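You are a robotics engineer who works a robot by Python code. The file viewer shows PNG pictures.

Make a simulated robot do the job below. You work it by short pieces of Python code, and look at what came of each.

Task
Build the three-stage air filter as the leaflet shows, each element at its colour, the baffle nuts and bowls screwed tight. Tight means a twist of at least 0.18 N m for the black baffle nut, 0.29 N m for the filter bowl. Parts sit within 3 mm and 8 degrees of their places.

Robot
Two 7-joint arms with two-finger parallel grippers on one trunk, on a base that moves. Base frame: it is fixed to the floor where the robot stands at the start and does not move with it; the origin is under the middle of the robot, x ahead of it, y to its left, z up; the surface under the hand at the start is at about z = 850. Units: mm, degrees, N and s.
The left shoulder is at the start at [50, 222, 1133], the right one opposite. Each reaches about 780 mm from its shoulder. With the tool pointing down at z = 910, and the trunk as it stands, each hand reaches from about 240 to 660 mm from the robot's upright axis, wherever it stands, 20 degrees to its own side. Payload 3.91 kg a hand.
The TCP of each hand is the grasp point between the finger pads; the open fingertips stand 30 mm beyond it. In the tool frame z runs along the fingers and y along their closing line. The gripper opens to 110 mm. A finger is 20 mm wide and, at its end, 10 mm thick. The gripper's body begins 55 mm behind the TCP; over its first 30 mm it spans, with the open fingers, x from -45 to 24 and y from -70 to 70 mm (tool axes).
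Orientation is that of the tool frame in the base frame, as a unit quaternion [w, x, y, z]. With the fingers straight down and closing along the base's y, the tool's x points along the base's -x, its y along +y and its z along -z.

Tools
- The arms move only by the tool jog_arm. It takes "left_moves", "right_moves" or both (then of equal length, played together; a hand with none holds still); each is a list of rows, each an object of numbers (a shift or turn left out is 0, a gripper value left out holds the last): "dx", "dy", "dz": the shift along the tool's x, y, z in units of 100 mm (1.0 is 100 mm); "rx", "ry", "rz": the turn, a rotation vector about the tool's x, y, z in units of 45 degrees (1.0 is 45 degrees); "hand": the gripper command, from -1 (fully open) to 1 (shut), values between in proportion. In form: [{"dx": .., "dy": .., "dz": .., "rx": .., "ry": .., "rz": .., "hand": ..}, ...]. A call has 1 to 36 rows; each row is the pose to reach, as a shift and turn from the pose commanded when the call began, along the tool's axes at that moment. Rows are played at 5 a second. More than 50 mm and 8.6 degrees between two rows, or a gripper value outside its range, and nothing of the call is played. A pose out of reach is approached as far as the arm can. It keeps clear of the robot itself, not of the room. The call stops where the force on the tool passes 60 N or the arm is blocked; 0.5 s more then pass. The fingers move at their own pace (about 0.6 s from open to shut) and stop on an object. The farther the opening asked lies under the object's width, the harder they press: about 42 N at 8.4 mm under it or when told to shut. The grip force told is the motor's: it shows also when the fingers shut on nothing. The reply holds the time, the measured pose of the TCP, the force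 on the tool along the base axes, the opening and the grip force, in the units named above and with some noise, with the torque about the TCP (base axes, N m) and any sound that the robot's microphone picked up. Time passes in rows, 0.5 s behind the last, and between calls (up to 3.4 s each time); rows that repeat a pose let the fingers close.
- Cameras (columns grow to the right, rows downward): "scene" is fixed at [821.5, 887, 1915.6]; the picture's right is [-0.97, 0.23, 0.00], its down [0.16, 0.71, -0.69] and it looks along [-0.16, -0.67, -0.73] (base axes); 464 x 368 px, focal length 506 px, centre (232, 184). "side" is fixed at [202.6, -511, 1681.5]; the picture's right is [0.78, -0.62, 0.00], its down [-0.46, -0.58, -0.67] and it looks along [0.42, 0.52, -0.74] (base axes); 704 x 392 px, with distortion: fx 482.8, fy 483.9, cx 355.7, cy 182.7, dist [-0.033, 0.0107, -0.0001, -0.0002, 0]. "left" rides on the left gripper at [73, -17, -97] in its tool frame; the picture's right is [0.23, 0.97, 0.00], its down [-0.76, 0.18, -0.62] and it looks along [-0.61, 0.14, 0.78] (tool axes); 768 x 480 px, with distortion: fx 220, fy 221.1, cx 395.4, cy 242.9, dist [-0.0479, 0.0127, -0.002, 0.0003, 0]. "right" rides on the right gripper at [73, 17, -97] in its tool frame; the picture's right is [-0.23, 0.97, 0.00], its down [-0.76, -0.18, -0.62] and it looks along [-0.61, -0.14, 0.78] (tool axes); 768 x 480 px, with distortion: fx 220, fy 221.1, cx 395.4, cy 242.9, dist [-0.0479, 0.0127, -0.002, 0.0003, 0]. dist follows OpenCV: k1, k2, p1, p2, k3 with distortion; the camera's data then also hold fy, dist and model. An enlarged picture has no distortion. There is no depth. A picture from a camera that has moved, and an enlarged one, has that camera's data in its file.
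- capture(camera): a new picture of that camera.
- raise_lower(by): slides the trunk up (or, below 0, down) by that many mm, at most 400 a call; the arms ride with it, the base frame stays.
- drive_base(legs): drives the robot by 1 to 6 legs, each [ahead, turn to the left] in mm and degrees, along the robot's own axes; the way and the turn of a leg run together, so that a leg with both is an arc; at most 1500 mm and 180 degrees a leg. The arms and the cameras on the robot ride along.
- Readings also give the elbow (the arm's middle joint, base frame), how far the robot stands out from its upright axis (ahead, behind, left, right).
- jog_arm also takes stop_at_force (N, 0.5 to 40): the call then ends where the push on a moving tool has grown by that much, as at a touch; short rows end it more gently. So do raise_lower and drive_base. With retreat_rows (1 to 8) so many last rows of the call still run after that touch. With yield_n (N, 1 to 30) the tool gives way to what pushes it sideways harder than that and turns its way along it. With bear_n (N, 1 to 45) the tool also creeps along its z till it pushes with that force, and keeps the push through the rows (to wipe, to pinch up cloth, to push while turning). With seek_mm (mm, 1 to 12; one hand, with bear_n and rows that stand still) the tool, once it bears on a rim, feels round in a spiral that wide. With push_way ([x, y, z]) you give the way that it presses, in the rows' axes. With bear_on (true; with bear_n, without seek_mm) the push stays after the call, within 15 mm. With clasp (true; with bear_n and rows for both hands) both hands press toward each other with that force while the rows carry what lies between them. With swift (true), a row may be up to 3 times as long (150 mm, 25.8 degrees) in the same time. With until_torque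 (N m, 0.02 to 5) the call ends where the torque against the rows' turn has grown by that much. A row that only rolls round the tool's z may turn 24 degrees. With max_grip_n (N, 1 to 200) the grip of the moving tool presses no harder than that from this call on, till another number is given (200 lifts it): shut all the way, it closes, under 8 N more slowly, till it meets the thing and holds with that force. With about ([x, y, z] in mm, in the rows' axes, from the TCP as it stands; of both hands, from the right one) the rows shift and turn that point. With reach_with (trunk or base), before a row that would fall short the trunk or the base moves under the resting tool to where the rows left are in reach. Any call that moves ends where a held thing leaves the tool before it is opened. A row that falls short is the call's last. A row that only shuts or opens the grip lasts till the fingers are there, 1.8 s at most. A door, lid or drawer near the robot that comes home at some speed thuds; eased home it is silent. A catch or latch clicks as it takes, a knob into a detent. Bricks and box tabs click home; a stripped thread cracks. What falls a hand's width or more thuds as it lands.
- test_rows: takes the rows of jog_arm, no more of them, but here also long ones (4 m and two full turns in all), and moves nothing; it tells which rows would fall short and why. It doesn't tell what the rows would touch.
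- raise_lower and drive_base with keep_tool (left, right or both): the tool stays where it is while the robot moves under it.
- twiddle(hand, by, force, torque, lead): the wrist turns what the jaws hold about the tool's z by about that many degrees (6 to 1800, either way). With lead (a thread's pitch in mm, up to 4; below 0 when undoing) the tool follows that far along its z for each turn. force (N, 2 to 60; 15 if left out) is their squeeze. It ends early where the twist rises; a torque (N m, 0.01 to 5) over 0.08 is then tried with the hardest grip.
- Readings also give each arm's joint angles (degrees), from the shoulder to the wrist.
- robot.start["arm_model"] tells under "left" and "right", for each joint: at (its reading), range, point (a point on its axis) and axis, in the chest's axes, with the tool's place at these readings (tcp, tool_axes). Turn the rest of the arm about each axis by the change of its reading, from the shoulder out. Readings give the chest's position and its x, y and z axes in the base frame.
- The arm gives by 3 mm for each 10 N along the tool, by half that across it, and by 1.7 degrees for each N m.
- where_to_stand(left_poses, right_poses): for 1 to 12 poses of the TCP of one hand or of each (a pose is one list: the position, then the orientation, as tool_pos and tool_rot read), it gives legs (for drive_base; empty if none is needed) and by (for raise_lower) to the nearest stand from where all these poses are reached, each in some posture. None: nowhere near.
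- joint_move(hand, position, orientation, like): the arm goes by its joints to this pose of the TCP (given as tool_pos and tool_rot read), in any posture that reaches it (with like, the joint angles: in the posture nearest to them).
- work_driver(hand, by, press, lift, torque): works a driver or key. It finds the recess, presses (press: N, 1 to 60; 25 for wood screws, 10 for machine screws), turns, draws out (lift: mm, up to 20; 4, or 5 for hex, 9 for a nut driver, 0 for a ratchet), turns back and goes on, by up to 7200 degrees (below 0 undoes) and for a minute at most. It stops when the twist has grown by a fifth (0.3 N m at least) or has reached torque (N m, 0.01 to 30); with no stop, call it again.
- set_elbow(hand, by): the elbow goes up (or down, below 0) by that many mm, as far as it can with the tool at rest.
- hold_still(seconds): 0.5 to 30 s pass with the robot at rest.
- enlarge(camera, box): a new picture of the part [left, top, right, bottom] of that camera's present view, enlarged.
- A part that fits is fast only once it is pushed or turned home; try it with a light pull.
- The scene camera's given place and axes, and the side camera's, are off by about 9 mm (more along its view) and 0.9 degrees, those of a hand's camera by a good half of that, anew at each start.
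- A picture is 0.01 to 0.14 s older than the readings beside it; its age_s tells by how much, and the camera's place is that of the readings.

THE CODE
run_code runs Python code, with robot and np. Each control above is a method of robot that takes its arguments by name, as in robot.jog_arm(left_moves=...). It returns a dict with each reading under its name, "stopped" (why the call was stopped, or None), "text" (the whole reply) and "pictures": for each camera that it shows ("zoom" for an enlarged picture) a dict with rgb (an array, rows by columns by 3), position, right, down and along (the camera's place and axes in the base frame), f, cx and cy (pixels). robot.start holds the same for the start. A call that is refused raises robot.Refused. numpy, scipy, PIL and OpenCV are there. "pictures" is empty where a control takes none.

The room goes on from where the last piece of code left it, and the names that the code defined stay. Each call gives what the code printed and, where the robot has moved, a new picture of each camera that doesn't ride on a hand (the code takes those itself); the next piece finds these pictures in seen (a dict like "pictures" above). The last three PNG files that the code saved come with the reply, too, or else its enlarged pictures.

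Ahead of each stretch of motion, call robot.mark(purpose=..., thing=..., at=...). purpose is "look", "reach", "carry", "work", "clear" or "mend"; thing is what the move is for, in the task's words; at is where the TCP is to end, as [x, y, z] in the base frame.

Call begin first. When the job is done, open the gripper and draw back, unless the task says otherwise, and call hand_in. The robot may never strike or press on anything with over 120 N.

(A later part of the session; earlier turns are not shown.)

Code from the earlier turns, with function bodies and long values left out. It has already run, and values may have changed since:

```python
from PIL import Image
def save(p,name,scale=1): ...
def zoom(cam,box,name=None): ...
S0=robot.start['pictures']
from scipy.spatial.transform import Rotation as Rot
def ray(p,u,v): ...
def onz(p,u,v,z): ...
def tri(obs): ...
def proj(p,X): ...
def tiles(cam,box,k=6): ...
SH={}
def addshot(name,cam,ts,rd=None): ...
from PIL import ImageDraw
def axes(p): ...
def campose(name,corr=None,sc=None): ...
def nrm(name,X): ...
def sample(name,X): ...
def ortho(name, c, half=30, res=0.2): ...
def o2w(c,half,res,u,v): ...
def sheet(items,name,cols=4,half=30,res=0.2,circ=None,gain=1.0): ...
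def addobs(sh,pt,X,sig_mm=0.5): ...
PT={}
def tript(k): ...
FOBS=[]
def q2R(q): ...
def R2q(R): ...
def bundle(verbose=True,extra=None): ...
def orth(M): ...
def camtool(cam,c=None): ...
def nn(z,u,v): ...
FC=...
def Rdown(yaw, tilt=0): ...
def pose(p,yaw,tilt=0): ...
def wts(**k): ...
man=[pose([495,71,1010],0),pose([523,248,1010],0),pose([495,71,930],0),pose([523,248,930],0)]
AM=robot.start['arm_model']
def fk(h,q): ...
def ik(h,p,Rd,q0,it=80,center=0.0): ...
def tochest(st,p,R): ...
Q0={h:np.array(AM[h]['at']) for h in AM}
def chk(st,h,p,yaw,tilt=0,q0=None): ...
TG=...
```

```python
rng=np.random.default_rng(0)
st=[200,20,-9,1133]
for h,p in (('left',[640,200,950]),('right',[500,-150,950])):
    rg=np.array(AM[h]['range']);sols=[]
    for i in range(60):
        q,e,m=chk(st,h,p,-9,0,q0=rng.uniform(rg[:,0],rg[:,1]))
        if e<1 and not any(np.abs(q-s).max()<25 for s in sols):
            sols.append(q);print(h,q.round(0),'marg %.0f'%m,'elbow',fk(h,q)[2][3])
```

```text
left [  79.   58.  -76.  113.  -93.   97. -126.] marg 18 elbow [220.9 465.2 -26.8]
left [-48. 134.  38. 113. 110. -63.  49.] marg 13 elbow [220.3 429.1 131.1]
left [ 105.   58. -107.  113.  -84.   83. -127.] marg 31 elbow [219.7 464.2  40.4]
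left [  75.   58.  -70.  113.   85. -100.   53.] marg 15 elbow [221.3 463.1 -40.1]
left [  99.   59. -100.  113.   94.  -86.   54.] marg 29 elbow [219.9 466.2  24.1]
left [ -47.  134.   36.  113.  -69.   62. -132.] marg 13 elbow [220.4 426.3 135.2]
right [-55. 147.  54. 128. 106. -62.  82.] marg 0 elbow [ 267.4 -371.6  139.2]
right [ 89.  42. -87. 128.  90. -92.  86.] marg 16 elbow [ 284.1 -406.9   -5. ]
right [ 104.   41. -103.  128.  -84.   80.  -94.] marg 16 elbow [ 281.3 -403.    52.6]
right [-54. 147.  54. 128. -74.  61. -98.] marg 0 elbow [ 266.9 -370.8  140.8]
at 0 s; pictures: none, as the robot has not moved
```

```python
def obs0(sh,uv):
    p=SH[sh]['tiles'][0];X=o2w([680,-10,850],380,0.7,*uv);Y=(X-p['position'])@axes(p);return Y[:2]/Y[2]
def trin(obs):
    A=np.zeros((3,3));b=np.zeros(3);rs=[]
    for sh,xy in obs:
        o,R=campose(sh);d=R@np.r_[xy,1];d/=np.linalg.norm(d);M=np.eye(3)-np.outer(d,d);A+=M;b+=M@o;rs.append((o,M))
    X=np.linalg.solve(A,b);return X,[round(float(np.linalg.norm(M@(X-o))),1) for o,M in rs]
def onzn(sh,xy,z):
    o,R=campose(sh);d=R@np.r_[xy,1];return o+d*(z-o[2])/d[2]
print('bar low left',trin([('sc0',obs0('sc0',(531,399))),('r0',obs0('r0',(424,290))),('sd0',obs0('sd0',(358,316)))]))
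print('leaf low left',trin([('sc0',obs0('sc0',(549,389))),('r0',obs0('r0',(426,266))),('sd0',obs0('sd0',(366,296)))]))
print('wall foot',onzn('sc0',obs0('sc0',(451,395)),850),onzn('sc0',obs0('sc0',(497,106)),850))
def rawn(p,u,v):
    o,d=ray(p,u,v);Y=d@axes(p);return Y[:2]/Y[2]
print('leaf top left',trin([('sc0',obs0('sc0',(1052,106))),('sd0',rawn(S0['side'],473,18))]))
print('leaf low right',onzn('sd0',obs0('sd0',(1018,396)),915), 'foot',onzn('sd0',obs0('sd0',(1047,481)),850))
print('table front',onzn('r0',obs0('r0',(15,910)),850),onzn('r0',obs0('r0',(1012,1060)),850))
print('back',onzn('sc0',obs0('sc0',(143,49)),850))
for n,a,b,c in [('trayA',(710,475),(682,433),(627,432)),('trayB',(940,630),(936,598),(872,590)),('trayC',(873,733),(857,712),(802,702)),('trayD',(637,583),(603,548),(556,540))]:
    print(n,trin([('sc0',obs0('sc0',a)),('r0',obs0('r0',b)),('sd0',obs0('sd0',c))]))
for n,a,b,c in [('rail2a',(598,792),(606,808),(581,791)),('rail2b',(805,836),(824,853),(793,836))]:
    print(n,trin([('sc0',obs0('sc0',a)),('r0',obs0('r0',b)),('sd0',obs0('sd0',c))]))
def vert(name,c,half=(50,60),res=0.2):
    # upright plane through c, facing the camera
    o,R=campose(name);d=np.array(c,float)-o;d[2]=0;d/=np.linalg.norm(d);rt=np.array([d[1],-d[0],0])
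    gx=np.arange(-half[0],half[0],res)+res/2;gz=np.arange(half[1],-half[1],-res)-res/2
    X=np.array(c,float)+gx[None,:,None]*rt+gz[:,None,None]*np.array([0,0,1.])
    return sample(name,X)
sheet([(sh,PT['b1']-[0,0,dz],'b1 %d'%dz,[26,29]) for dz in(0,10,97) for sh in('sc0','sd0','l0','r0')],'a.png',half=35,res=0.2,gain=1.5)
sheet([(sh,PT[k],k,[3.5,4]) for k in('tG','tR','tY') for sh in('sc0','l0','r0')],'b.png',cols=3,half=14,res=0.07)
a=zoom('scene',[290,0,367,100]);b=zoom('scene',[335,150,412,260])
S=Image.new('RGB',(928,368));S.paste(Image.fromarray(a['rgb']),(0,0));S.paste(Image.fromarray(b['rgb']),(464,0));S.resize((1392,552)).save('c.png')
```

```text
bar low left (array([773.9,  50.1, 918.4]), [0.5, 1.1, 1.4])
leaf low left (array([781.5,  43.9, 924. ]), [0.6, 2.5, 2.3])
wall foot [774.1  49.2 850. ] [977.4  16.8 850. ]
leaf top left (array([ 928.1,   21.4, 1183.2]), [0.9, 0.9])
leaf low right [ 721.3 -365.6  915. ] foot [ 707.1 -372.5  850. ]
table front [431.8 360.2 850. ] [ 321.5 -324.3  850. ]
back [1018.4  267.   850. ]
trayA (array([ 719.9, -101.5,  884.6]), [0.2, 0.7, 0.7])
trayB (array([ 613.7, -261.1,  884.2]), [0.9, 0.6, 1.5])
trayC (array([ 542.5, -212.8,  884. ]), [1.4, 1.9, 1.0])
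trayD (array([648. , -52. , 884.8]), [1.6, 0.4, 1.9])
rail2a (array([494.4, -50.3, 855.8]), [0.2, 0.2, 0.1])
rail2b (array([ 462.2, -196.3,  856.5]), [0.5, 0.4, 0.4])
at 0 s; pictures: a.png, b.png, c.png
```

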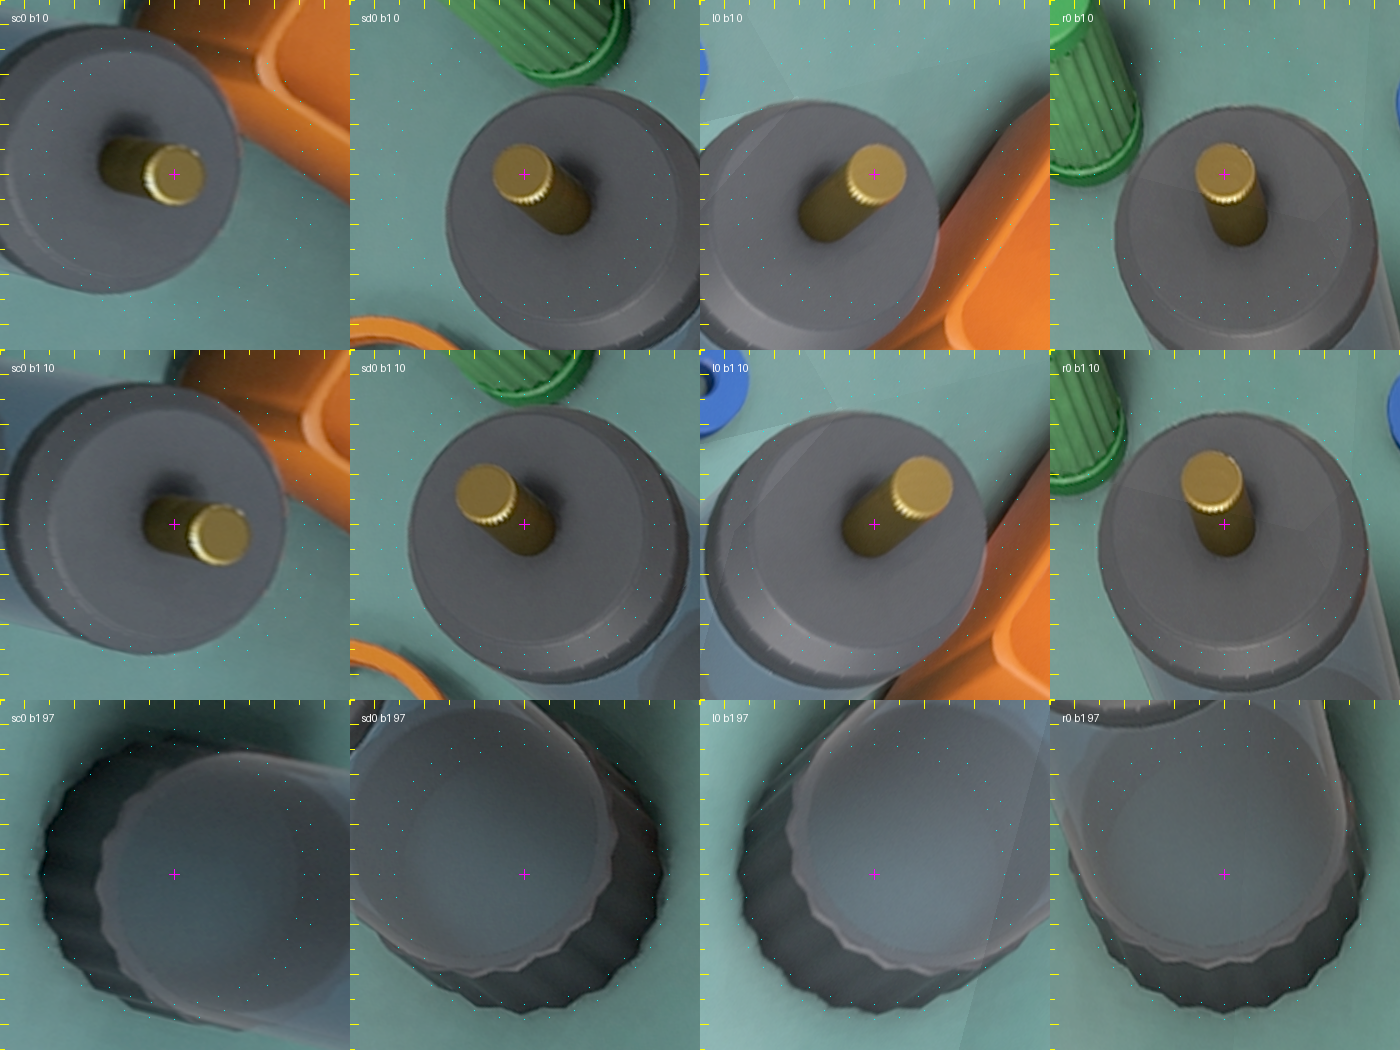

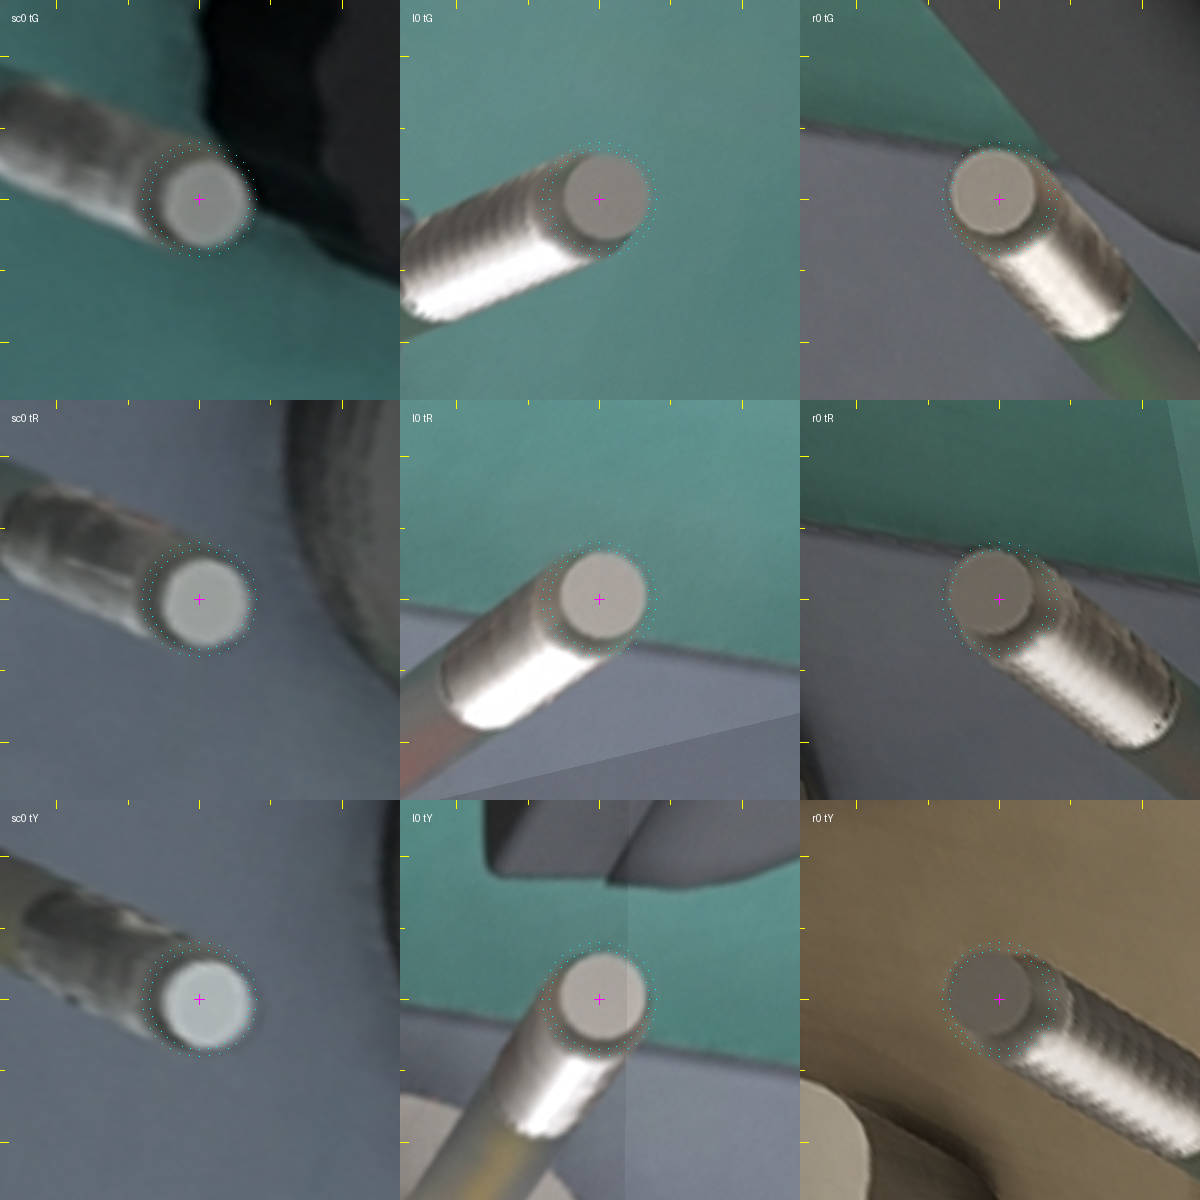

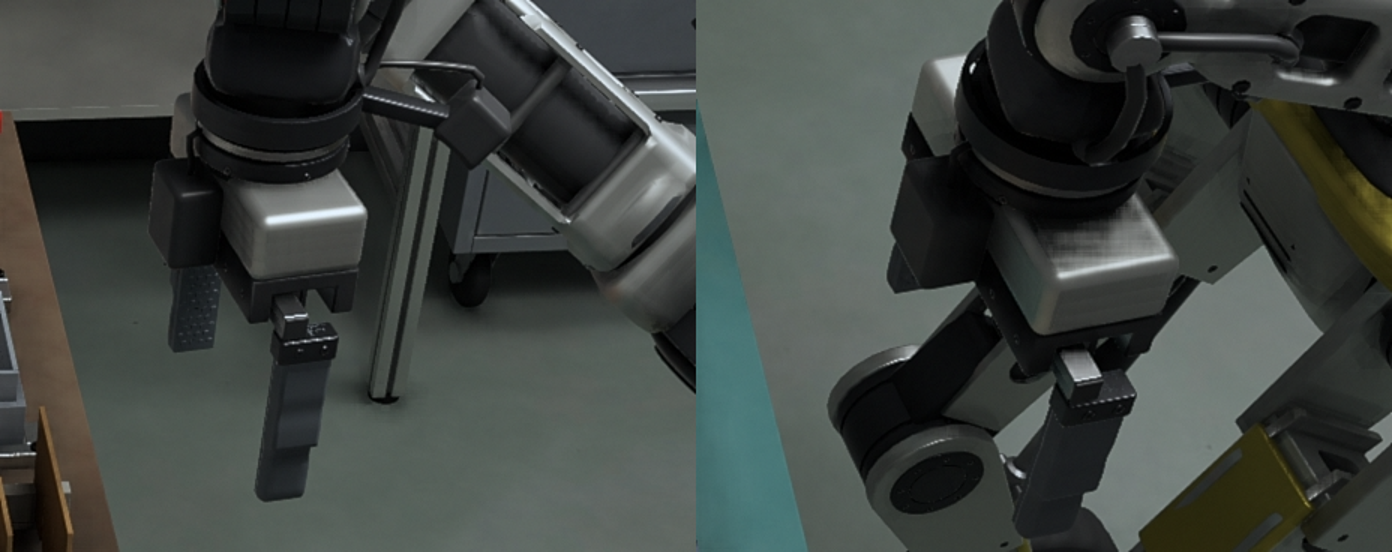

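```python
def toolpose(sh):
    # the tool pose that the picture's camera data imply
    s=SH[sh];o,R=campose(sh);t,Rm=camtool(s['cam']);Rt=R@Rm.T;return o-Rt@t,Rt
def wire(sh,boxes,T,name,scale=3):
    z=SH[sh]['tiles'][0];im=Image.fromarray((255*(z['rgb']/255.)**0.6).astype(np.uint8)).resize((z['rgb'].shape[1]*scale,z['rgb'].shape[0]*scale),Image.LANCZOS);d=ImageDraw.Draw(im)
    for (lo,hi),col in zip(boxes,['red','yellow','cyan','lime','magenta','orange','white']*3):
        C=np.array([[x,y,zz] for x in(lo[0],hi[0]) for y in(lo[1],hi[1]) for zz in(lo[2],hi[2])],float)
        n=nrm(sh,T[0]+C@T[1].T);uv=(n*z['f']+[z['cx'],z['cy']])*scale
        for i in range(8):
            for j in range(i):
                if bin(i^j).count('1')==1: d.line([tuple(uv[i]),tuple(uv[j])],fill=col)
    im.save(name)
addshot('tmp1','scene',[a]);addshot('tmp2','scene',[b])
GB=[((-45,-22,-118),(-20,22,-68)),((-24,-50,-115),(24,50,-60)),((-10,55,-50),(10,70,30)),((62,2,-125),(98,34,-90))]
wire('tmp1',GB,toolpose('r0'),'a.png');wire('tmp2',GB[:3]+[((62,-34,-125),(98,-2,-90))],toolpose('l0'),'b.png')
print(toolpose('r0'),toolpose('l0'))
addshot('sd0b','side',tiles('side',[470,250,704,392],3))
addshot('sc0b','scene',tiles('scene',[140,50,300,135],3))
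S=Image.new('RGB',(1500,500))
for i,sh in enumerate(('sd0b','sc0b','r0')): S.paste(Image.fromarray(ortho(sh,[620,-450,850],250,1.0)),(500*i,0))
S.save('c.png')
```

```text
(array([ 392.3,  -94.8, 1232.4]), array([[-1.,  0.,  0.],
       [ 0.,  1., -0.],
       [-0., -0., -1.]])) (array([ 446.8,  367.4, 1201.1]), array([[-1., -0., -0.],
       [-0.,  1.,  0.],
       [ 0.,  0., -1.]]))
at 0 s; pictures: a.png, b.png, c.png
```

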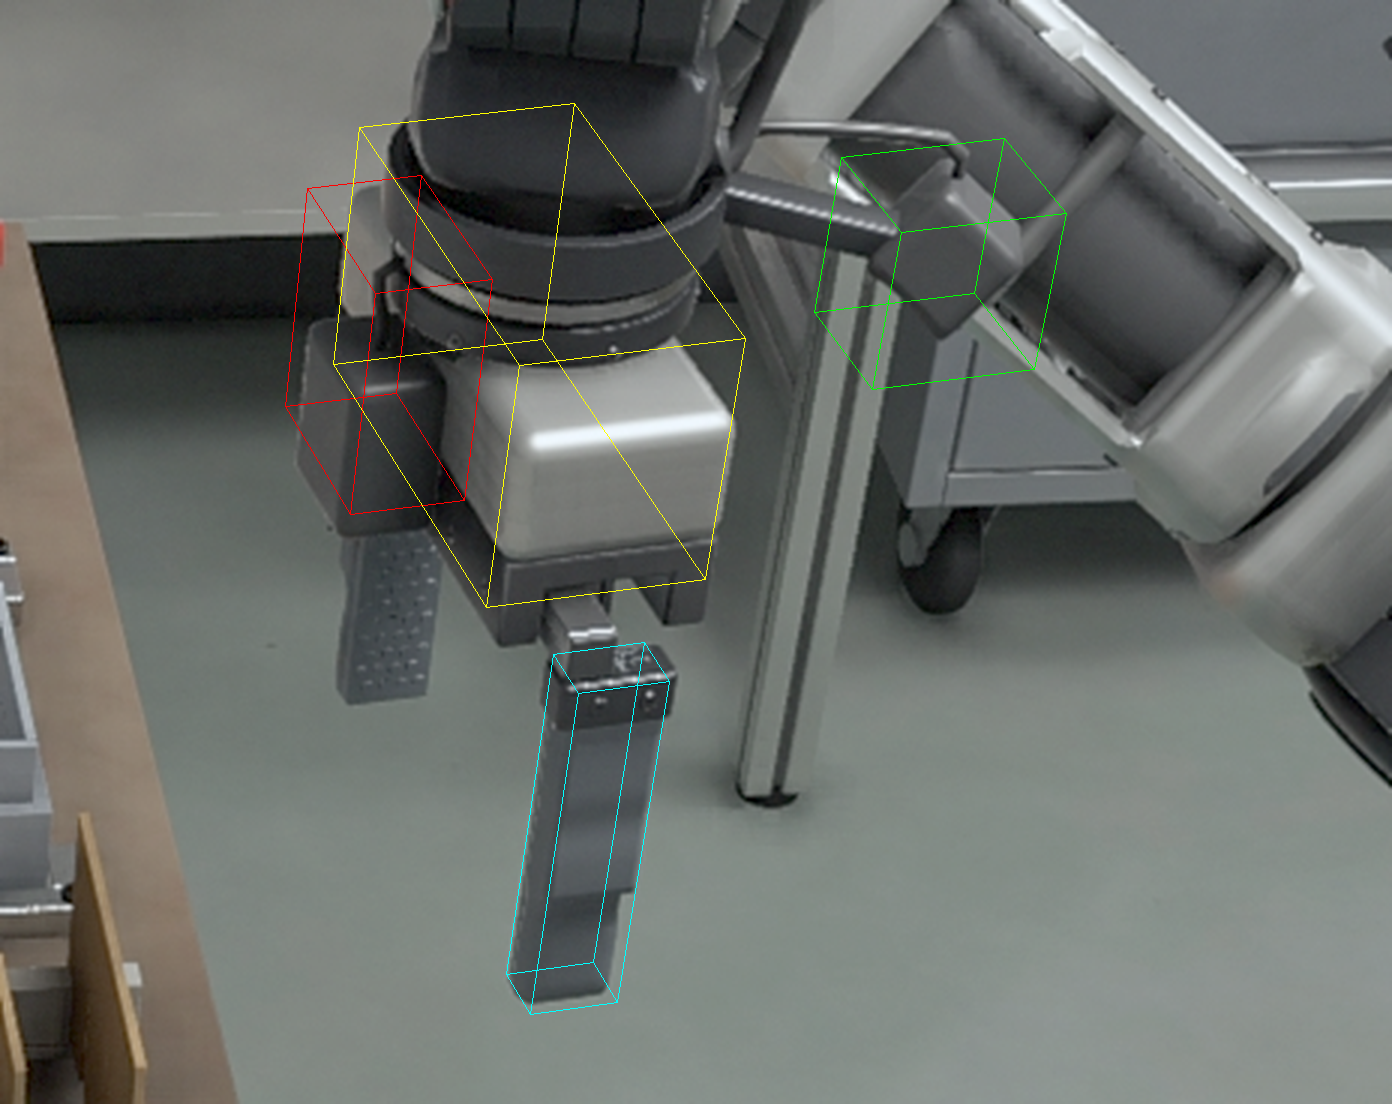

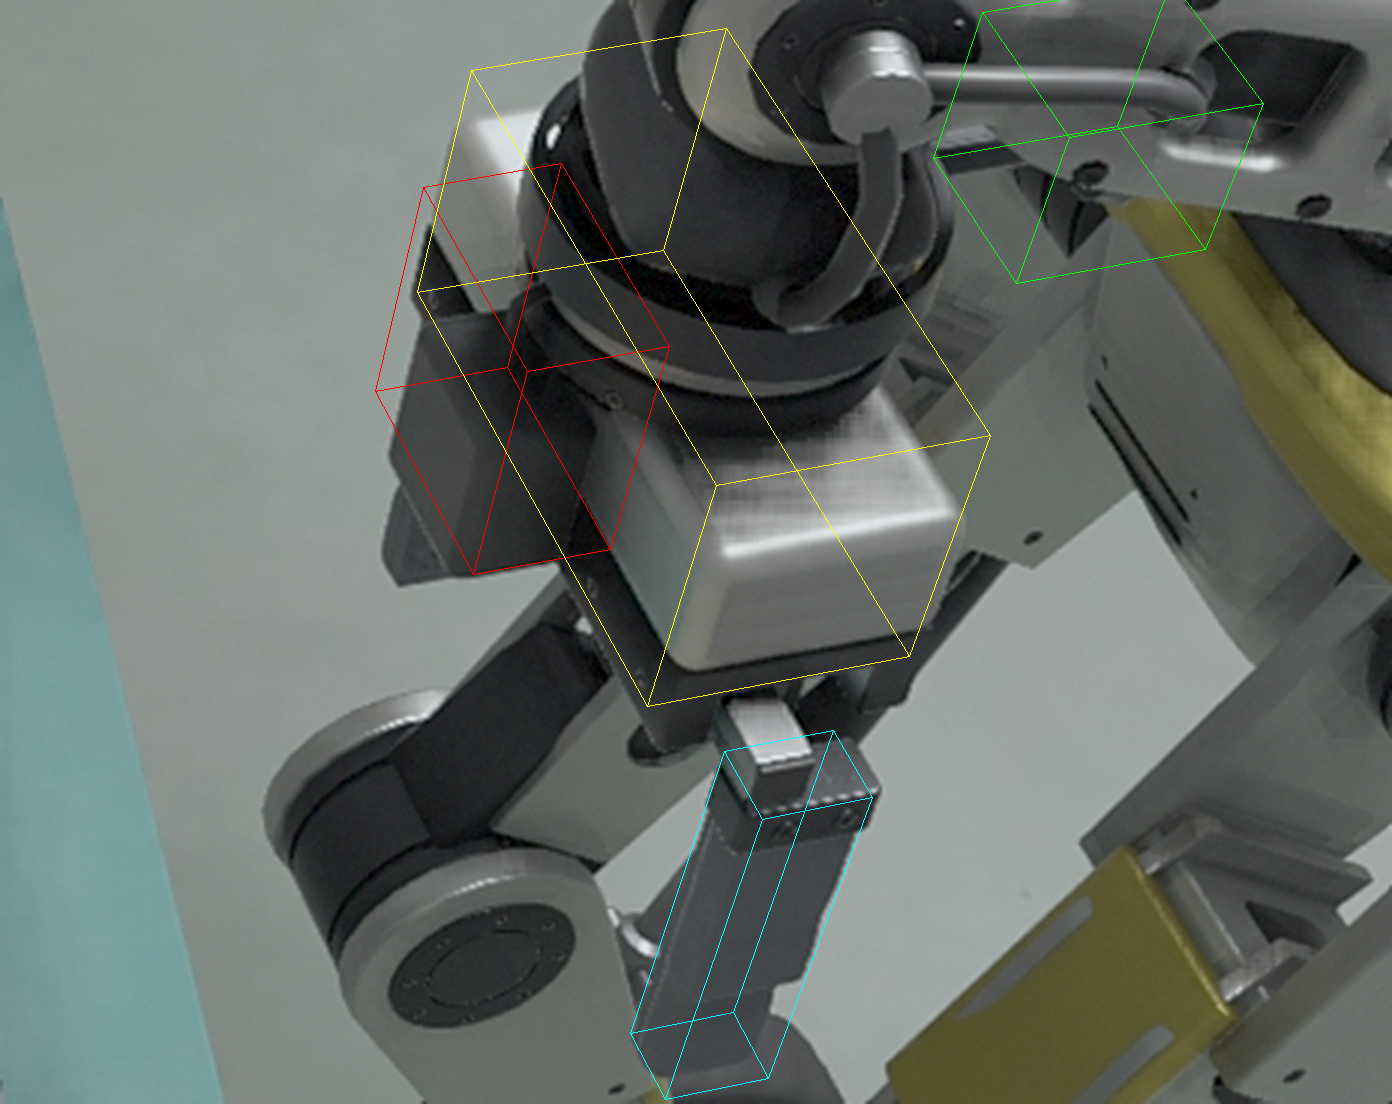

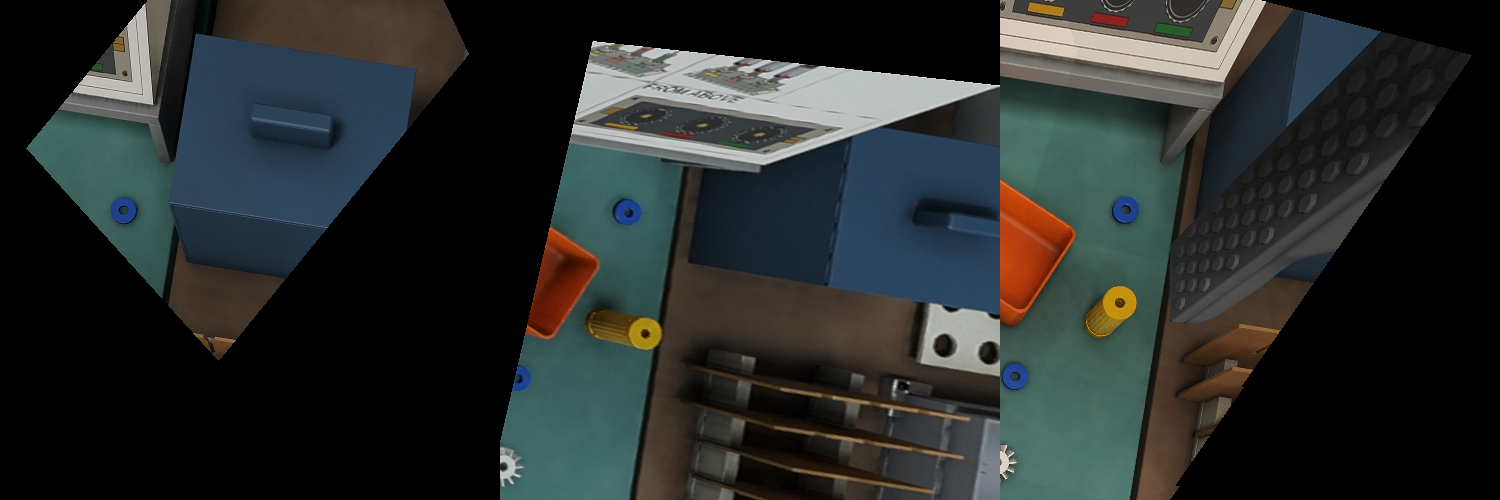

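```python
addshot('scR','scene',tiles('scene',[310,60,464,368],3))
addshot('sdR','side',tiles('side',[0,150,240,392],3))
print('LED',trin([('sc0',rawn(S0['scene'],421,107)),('sd0',rawn(S0['side'],67,266))]))
def plane(name,o,ex,ey,size,res):
    gx=np.arange(0,size[0],res);gy=np.arange(0,size[1],res)
    X=np.array(o,float)+gx[None,:,None]*np.array(ex,float)+gy[:,None,None]*np.array(ey,float)
    return sample(name,X)
S=Image.new('RGB',(1400,900))
for i,y in enumerate((0,160)):
    im=Image.fromarray((255*(plane('scR',[400,y,1300],[-1,0,0],[0,0,-1],(1050,1350),1.5)/255.)**0.7).astype(np.uint8));d=ImageDraw.Draw(im)
    for x in range(-200,401,100): d.line([((400-x)/1.5,0),((400-x)/1.5,900)],fill='yellow');d.text(((400-x)/1.5+2,2),str(x))
    for z in range(0,1301,100): d.line([(0,(1300-z)/1.5),(700,(1300-z)/1.5)],fill='cyan');d.text((2,(1300-z)/1.5),str(z))
    S.paste(im,(700*i,0))
S.save('a.png')
print(wts(left_poses=[pose([1000,218,881],0)]))
for x in (860,880,900,920): print(x,wts(left_poses=[pose([x,218,881],0)]).replace('\n',' '))
for x in (760,800,840,880): print(x,wts(left_poses=[pose([x,218,881],0)],right_poses=[pose([x-70,-218,881],0)]).replace('\n',' '))
```

```text
LED (array([ 112.5,    1.3, 1127.4]), [0.1, 0.1])
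legs: None
by: None
860 legs: [[0.0, 18.4], [237.2, 0.0], [0.0, -78.4]] by: -200.0
880 legs: [[0.0, 18.4], [237.2, 0.0], [0.0, -78.4]] by: -200.0
900 legs: [[0.0, 18.4], [237.2, 0.0], [0.0, -78.4]] by: -200.0
920 legs: [[0.0, 18.4], [237.2, 0.0], [0.0, -78.4]] by: -200.0
760 legs: [[0.0, 18.4], [237.2, 0.0], [0.0, -33.4]] by: 0.0
800 legs: [[0.0, 18.4], [237.2, 0.0], [0.0, -18.4]] by: 0.0
840 legs: None by: None
880 legs: None by: None
at 0 s; pictures: scene, side, a.png
```

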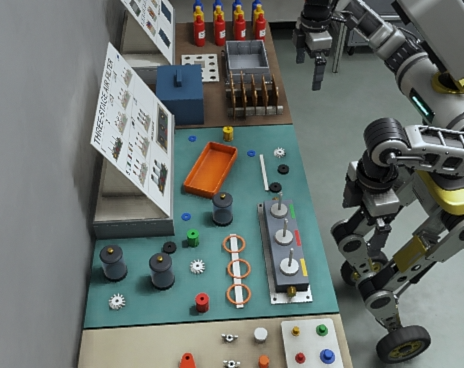

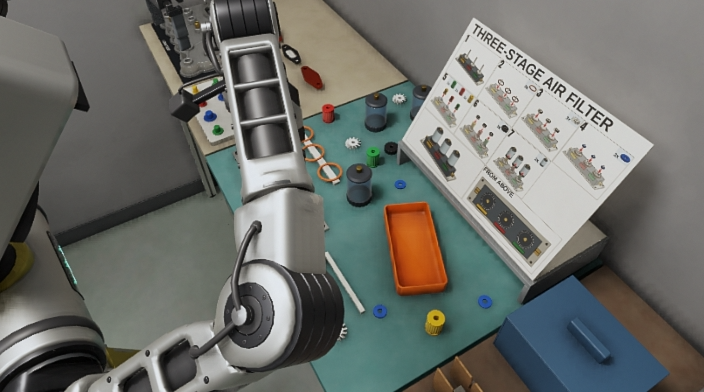

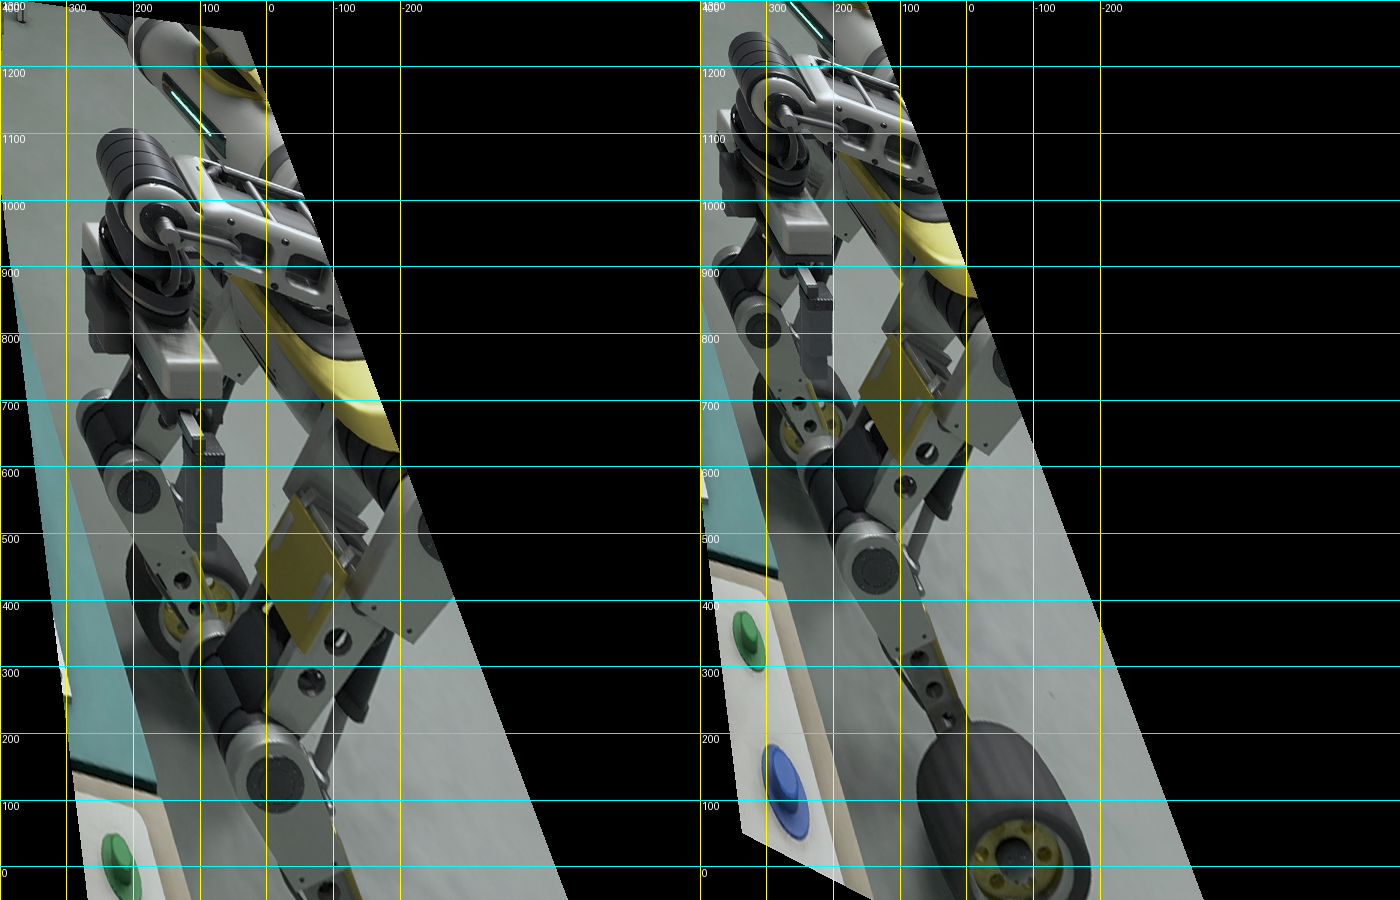

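```python
QS={'left':np.array([99,59,-100,113,94,-86,54.]),'right':np.array([104,41,-103,110,-84,80,-94.])}
TG=[('left','Yhi',[523,248,1025],-9,0),('left','Ylo',[523,248,930],-9,0),('left','Ghi',[495,71,1025],-9,0),('left','Glo',[495,71,930],-9,0),('left','Gbowl',[495,71,1080],-9,0),('left','Ybowl',[523,248,1080],-9,0),
('left','eG',[730,85,890],-9,0),('left','w3',[733,-7,881],-9,4),('right','w3',[733,-7,881],-9,4),('left','n3',[793,91,881],-99,6),('left','b2',[823,184,930],-9,0),
('left','v3t',[921,218,877],0,35),('left','b3t',[925,133,930],-9,35),
('right','v1',[406,-195,881],-9,0),('right','v1hi',[430,-170,990],-9,0),('right','n1',[418,-121,881],-9,0),('right','w2',[658,-324,881],-9,0),('right','Glo',[495,71,930],20,0),('right','Rlo',[509,160,930],20,0),('right','Ylo',[523,248,950],20,0),('right','Yhi',[523,248,1025],20,0)]
def table(sts,TG):
    print(' '*12+''.join('%18s'%str(s).replace(' ','') for s in sts))
    for h,n,p,y,t in TG:
        s='%-12s'%(h[0]+' '+n)
        for st in sts:
            q,e,m=chk(st,h,p,y,t,QS[h]);rg=np.array(AM[h]['range']);j=np.argmin(np.minimum(q-rg[:,0],rg[:,1]-q))
            s+='%18s'%('e%.0f m%.0f j%d el%.0f'%(e,m,j+1,q[3]))
        print(s)
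table([[205,20,-9,1133],[210,60,-9,1133],[215,100,-9,1133],[215,100,-9,1200],[220,130,-9,1133],[220,130,-20,1133],[210,60,0,1133]],TG)
```

```text
[205,20,-9,1133]  [210,60,-9,1133] [215,100,-9,1133] [215,100,-9,1200] [220,130,-9,1133][220,130,-20,1133]   [210,60,0,1133]
l Yhi           e0 m6 j4 el138    e0 m5 j4 el139    e0 m6 j4 el138    e0 m3 j4 el141    e0 m7 j4 el137   e10 m0 j4 el144   e0 m13 j4 el131
l Ylo           e0 m3 j4 el141    e0 m2 j4 el142    e0 m3 j4 el141    e0 m6 j4 el138    e0 m4 j4 el140   e32 m0 j4 el144   e0 m10 j4 el134
l Ghi          e0 m12 j4 el132   e0 m17 j4 el127   e0 m22 j4 el122   e0 m20 j4 el124   e0 m27 j4 el117   e0 m19 j4 el125   e0 m24 j4 el120
l Glo           e0 m9 j4 el135   e0 m14 j4 el130   e0 m20 j4 el124   e0 m22 j4 el122   e0 m25 j4 el119   e0 m16 j4 el128   e0 m21 j4 el123
l Gbowl        e0 m16 j4 el128   e0 m21 j4 el123   e0 m27 j4 el117   e0 m22 j4 el122   e0 m27 j6 el113   e0 m23 j4 el121   e0 m27 j6 el116
l Ybowl         e0 m8 j6 el133   e0 m10 j4 el134   e0 m11 j4 el133    e0 m5 j4 el139   e0 m12 j4 el132    e0 m4 j4 el140   e0 m17 j4 el127
l eG            e0 m31 j6 el82    e0 m31 j6 el79    e0 m31 j6 el75    e0 m35 j6 el70    e0 m30 j6 el71    e0 m31 j6 el86    e0 m30 j6 el66
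l w3            e0 m33 j6 el73    e0 m32 j2 el67    e0 m24 j2 el59    e0 m22 j2 el53    e0 m18 j2 el51    e0 m32 j6 el70    e0 m16 j2 el51
r w3            e0 m18 j2 el52    e0 m26 j2 el61    e0 m33 j2 el67    e0 m31 j2 el62    e0 m37 j6 el72    e0 m20 j2 el54    e0 m37 j6 el75
l n3            e0 m33 j6 el61    e0 m33 j6 el58    e0 m33 j6 el54    e0 m34 j2 el48    e0 m32 j2 el50    e0 m34 j6 el70    e0 m24 j2 el38
l b2            e0 m26 j6 el56    e0 m26 j6 el56    e0 m26 j6 el54    e0 m31 j6 el51    e0 m26 j6 el53    e0 m27 j6 el71    e0 m25 j6 el34
l v3t           e0 m56 j4 el58    e0 m55 j2 el59    e0 m50 j2 el58    e0 m46 j2 el50    e0 m47 j2 el58    e0 m53 j6 el74    e0 m36 j2 el39
l b3t           e0 m50 j2 el56    e0 m45 j2 el54    e0 m40 j2 el51    e0 m37 j2 el46    e0 m35 j2 el49    e0 m50 j6 el68    e0 m25 j2 el31
r v1           e31 m0 j4 el144   e35 m0 j4 el144   e29 m0 j4 el144    e0 m2 j4 el142   e18 m0 j4 el144    e0 m5 j4 el139   e85 m0 j4 el144
r v1hi          e1 m0 j4 el144   e11 m0 j4 el144   e11 m0 j4 el144   e18 m0 j4 el144    e7 m0 j4 el144    e0 m8 j4 el136   e53 m0 j4 el144
r n1            e0 m1 j4 el143   e15 m0 j4 el144   e29 m0 j4 el144    e0 m2 j4 el142   e33 m0 j4 el144    e0 m4 j4 el140   e63 m0 j4 el144
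r w2            e0 m30 j7 el85    e0 m24 j7 el83    e0 m17 j7 el80    e0 m16 j7 el75    e0 m12 j7 el77     e0 m7 j7 el62    e0 m27 j7 el92
r Glo          e0 m19 j2 el104   e0 m26 j2 el112   e0 m25 j4 el119   e0 m27 j4 el117   e0 m20 j4 el124   e0 m29 j4 el115   e0 m25 j4 el119
r Rlo            e0 m2 j2 el82    e0 m10 j2 el93   e0 m17 j2 el102   e0 m17 j2 el100   e0 m23 j2 el108   e0 m12 j2 el100   e0 m19 j2 el100
r Ylo          e138 m0 j2 el58    e66 m0 j2 el68     e0 m1 j2 el79     e0 m0 j2 el78     e0 m6 j2 el88    e38 m0 j2 el79     e0 m2 j2 el76
r Yhi          e135 m0 j2 el55    e62 m0 j2 el65     e0 m1 j2 el77     e0 m1 j2 el79     e0 m7 j2 el85    e31 m0 j2 el77     e0 m3 j2 el73
at 0 s; pictures: none, as the robot has not moved
```

```python
TG=[('left','Ylo',[523,248,930],-9,0),('left','Ybowl',[523,248,1080],-9,0),('left','Glo',[495,71,930],-9,0),
('right','w3',[733,-7,881],-9,3),('left','n3',[793,91,881],-99,6),('left','n3v',[793,91,881],60,0),('left','b2',[823,184,930],-9,0),('left','b2hi',[823,184,1050],-9,0),
('left','v3t25',[925,218,877],0,25),('left','v3t35',[921,218,877],0,35),('left','b3t25',[934,133,930],-9,25),('left','b3t35',[934,133,930],-9,35),
('right','v1',[406,-195,881],-9,0),('right','v1hi',[440,-150,990],-9,0),('right','n1',[418,-121,881],-9,0),('right','w2',[658,-324,881],-9,0),('right','Glo',[495,71,930],20,0),('right','Rlo',[509,160,930],20,0),('right','Ylo',[523,248,950],20,0),('right','Yhi',[523,248,1025],20,0)]
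table([[170,110,-9,1133],[180,130,-9,1133],[190,150,-12,1133],[200,170,-15,1133],[190,130,-14,1170],[170,140,-14,1133],[200,150,-12,1200]],TG)
```

```text
[170,110,-9,1133] [180,130,-9,1133][190,150,-12,1133][200,170,-15,1133][190,130,-14,1170][170,140,-14,1133][200,150,-12,1200]
l Ylo          e0 m13 j4 el131   e0 m12 j4 el132    e0 m9 j4 el135    e0 m7 j4 el137    e0 m7 j4 el137   e0 m11 j4 el133   e0 m10 j4 el134
l Ybowl        e0 m18 j6 el124   e0 m19 j4 el125   e0 m17 j4 el127   e0 m14 j4 el130   e0 m10 j4 el134   e0 m18 j6 el126    e0 m9 j4 el135
l Glo          e0 m29 j4 el115   e0 m31 j4 el113   e0 m31 j4 el113   e0 m31 j4 el113   e0 m26 j4 el118   e0 m30 j4 el114   e0 m31 j4 el113
r w3            e0 m25 j2 el47    e0 m31 j2 el54    e0 m30 j2 el54    e0 m29 j2 el55    e0 m22 j2 el46    e0 m19 j2 el37    e0 m30 j2 el53
l n3            e0 m15 j4 el17    e0 m19 j2 el21    e0 m26 j2 el35    e0 m31 j2 el43    e0 m34 j2 el43    e0 m27 j4 el29    e0 m25 j2 el33
l n3v           e3 m10 j4 el12     e1 m9 j4 el11    e0 m22 j2 el29    e0 m27 j2 el39    e0 m31 j2 el39    e0 m21 j4 el23    e0 m20 j2 el27
l b2            e0 m14 j4 el16    e0 m22 j4 el24    e0 m25 j6 el39    e0 m26 j6 el49    e0 m29 j6 el47    e0 m25 j6 el32    e0 m31 j6 el42
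l b2hi           e64 m0 j4 el2    e4 m13 j6 el17    e0 m15 j6 el31    e0 m16 j6 el42    e0 m19 j6 el45    e0 m14 j6 el21    e0 m22 j6 el45
l v3t25        e1033 m0 j1 el2   e1378 m0 j2 el2    e0 m20 j4 el22    e0 m36 j4 el38    e0 m27 j4 el29     e12 m5 j4 el7    e0 m10 j4 el12
l v3t35         e0 m28 j4 el30    e0 m33 j4 el35    e0 m43 j2 el46    e0 m48 j2 el55    e0 m47 j4 el49    e0 m39 j4 el41    e0 m40 j4 el42
l b3t25        e1013 m0 j1 el2    e713 m0 j2 el2    e966 m0 j1 el2      e9 m0 j4 el2   e1055 m0 j1 el2   e1001 m0 j1 el2   e1060 m0 j1 el2
l b3t35         e897 m0 j2 el2    e400 m0 j2 el2    e0 m22 j4 el24    e0 m33 j2 el37    e0 m33 j4 el35    e2 m10 j4 el12    e0 m22 j4 el24
r v1            e0 m5 j4 el139    e0 m5 j4 el139    e0 m7 j4 el137    e0 m9 j4 el135    e0 m9 j4 el135   e0 m11 j4 el133   e0 m10 j4 el134
r v1hi          e0 m9 j4 el135    e0 m8 j4 el136    e0 m9 j4 el135   e0 m11 j4 el133    e0 m9 j4 el135   e0 m15 j4 el129    e0 m6 j4 el138
r n1            e0 m5 j4 el139    e0 m3 j4 el141    e0 m4 j4 el140    e0 m5 j4 el139    e0 m8 j4 el136    e0 m9 j4 el135    e0 m8 j4 el136
r w2            e0 m10 j7 el63     e0 m7 j7 el63     e0 m3 j7 el59     e5 m0 j7 el53     e0 m5 j7 el57     e0 m0 j7 el48     e0 m3 j7 el57
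r Glo          e0 m33 j4 el111   e0 m28 j4 el116   e0 m26 j4 el118   e0 m25 j4 el119   e0 m31 j4 el113   e0 m33 j4 el111   e0 m26 j4 el118
r Rlo           e0 m19 j2 el94   e0 m23 j2 el100   e0 m24 j2 el103   e0 m24 j2 el106    e0 m17 j2 el97    e0 m19 j2 el95   e0 m23 j2 el103
r Ylo            e0 m2 j2 el72     e0 m6 j2 el79     e0 m7 j2 el83     e0 m8 j2 el87     e0 m1 j2 el77     e0 m2 j2 el74     e0 m7 j2 el84
r Yhi            e0 m2 j2 el69     e0 m6 j2 el77     e0 m7 j2 el81     e0 m8 j2 el85     e0 m1 j2 el76     e0 m2 j2 el72     e0 m7 j2 el86
at 0 s; pictures: none, as the robot has not moved
```

```python
addshot('r0f','right',tiles('right',[240,0,760,130],3),robot.start)
addshot('l0f','left',tiles('left',[150,0,620,180],3),robot.start)
S=Image.new('RGB',(1400,700))
for i,sh in enumerate(('r0f','l0f')):
    im=Image.fromarray((255*(ortho(sh,[400,100,0],700,2.0)/255.)**0.8).astype(np.uint8));d=ImageDraw.Draw(im)
    for k in range(0,700,50):
        d.line([(k,0),(k,8)],fill='yellow');d.text((k+2,10),str(800-2*k));d.line([(0,k),(8,k)],fill='yellow');d.text((10,k),str(1100-2*k))
    S.paste(im,(700*i,0))
S.save('a.png')
def ony(sh,xy,y):
    o,R=campose(sh);d=R@np.r_[xy,1];return o+d*(y-o[1])/d[1]
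def scn(x,z,y): return nrm('scR',np.array([x,y,z],float))
for nme,px in dict(kneeL=(875,570),kneeR=(763,330),hubL=(1014,858),kneeLfront=(832,545),kneeRfront=(716,268)).items():
    xy=scn(400-(px[0]-700)*1.5,1300-px[1]*1.5,160)
    print(nme,[ony('scR',xy,y) for y in ((150,200,250,300) if 'L' in nme else (-100,-150,-200))])
```

```text
kneeL [array([128.1, 150. , 425. ]), array([174.9, 200. , 525.1]), array([221.7, 250. , 625.1]), array([268.5, 300. , 725.2])]
kneeR [array([ 121.6, -100. ,  411.9]), array([  86.2, -150. ,  336.4]), array([  50.9, -200. ,  260.8])]
hubL [array([-83.2, 150. , -12.9]), array([-22.2, 200. , 116.6]), array([ 38.7, 250. , 246. ]), array([ 99.7, 300. , 375.4])]
kneeLfront [array([193.5, 150. , 463. ]), array([235.9, 200. , 560.5]), array([278.3, 250. , 658. ]), array([320.7, 300. , 755.5])]
kneeRfront [array([ 217. , -100. ,  537.8]), array([ 186.4, -150. ,  468.6]), array([ 155.9, -200. ,  399.3])]
at 0 s; pictures: a.png
```

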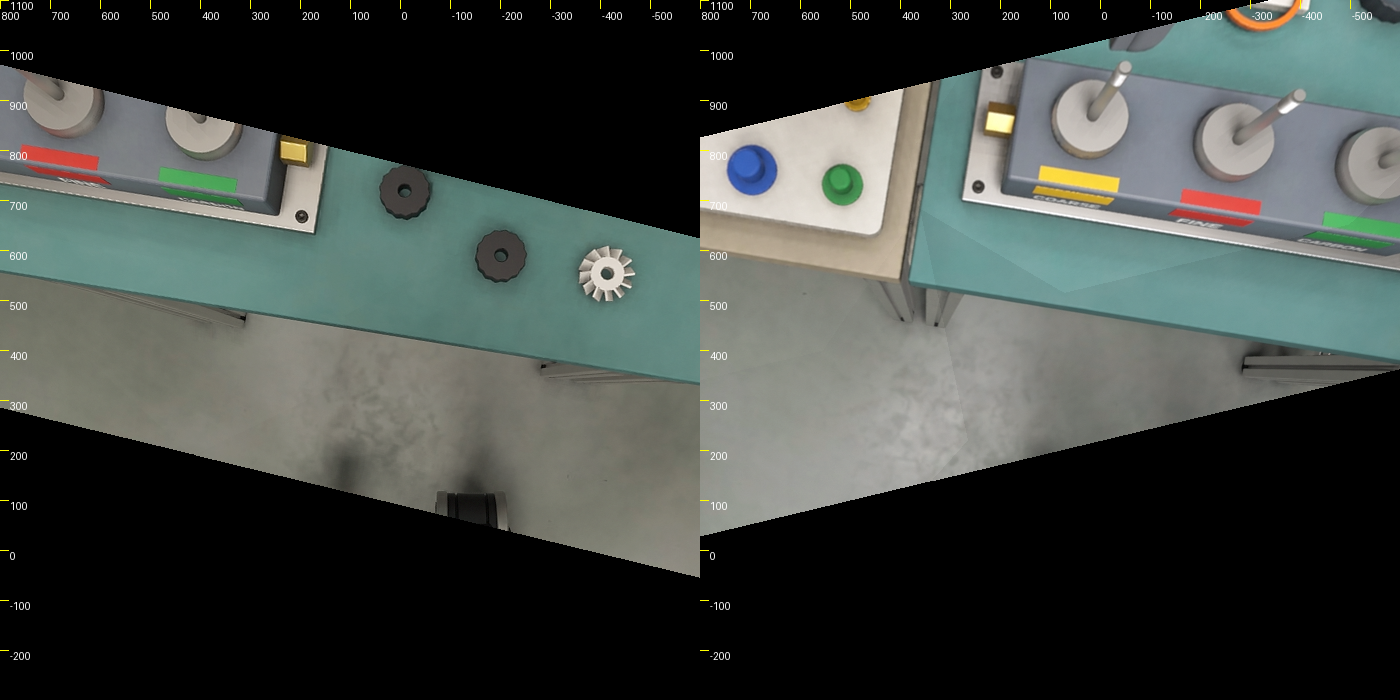

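```python
a=zoom('side',[0,170,260,392]);b=zoom('scene',[370,90,464,270])
Image.fromarray((255*(a['rgb']/255.)**0.6).astype(np.uint8)).resize((1408,780)).save('a.png')
Image.fromarray((255*(b['rgb']/255.)**0.7).astype(np.uint8)).resize((1392,1104)).save('b.png')
print(a['rgb'].shape,b['rgb'].shape)
za,zb=a,b
```

```text
(390, 704, 3) (368, 464, 3)
at 0 s; pictures: a.png, b.png
```

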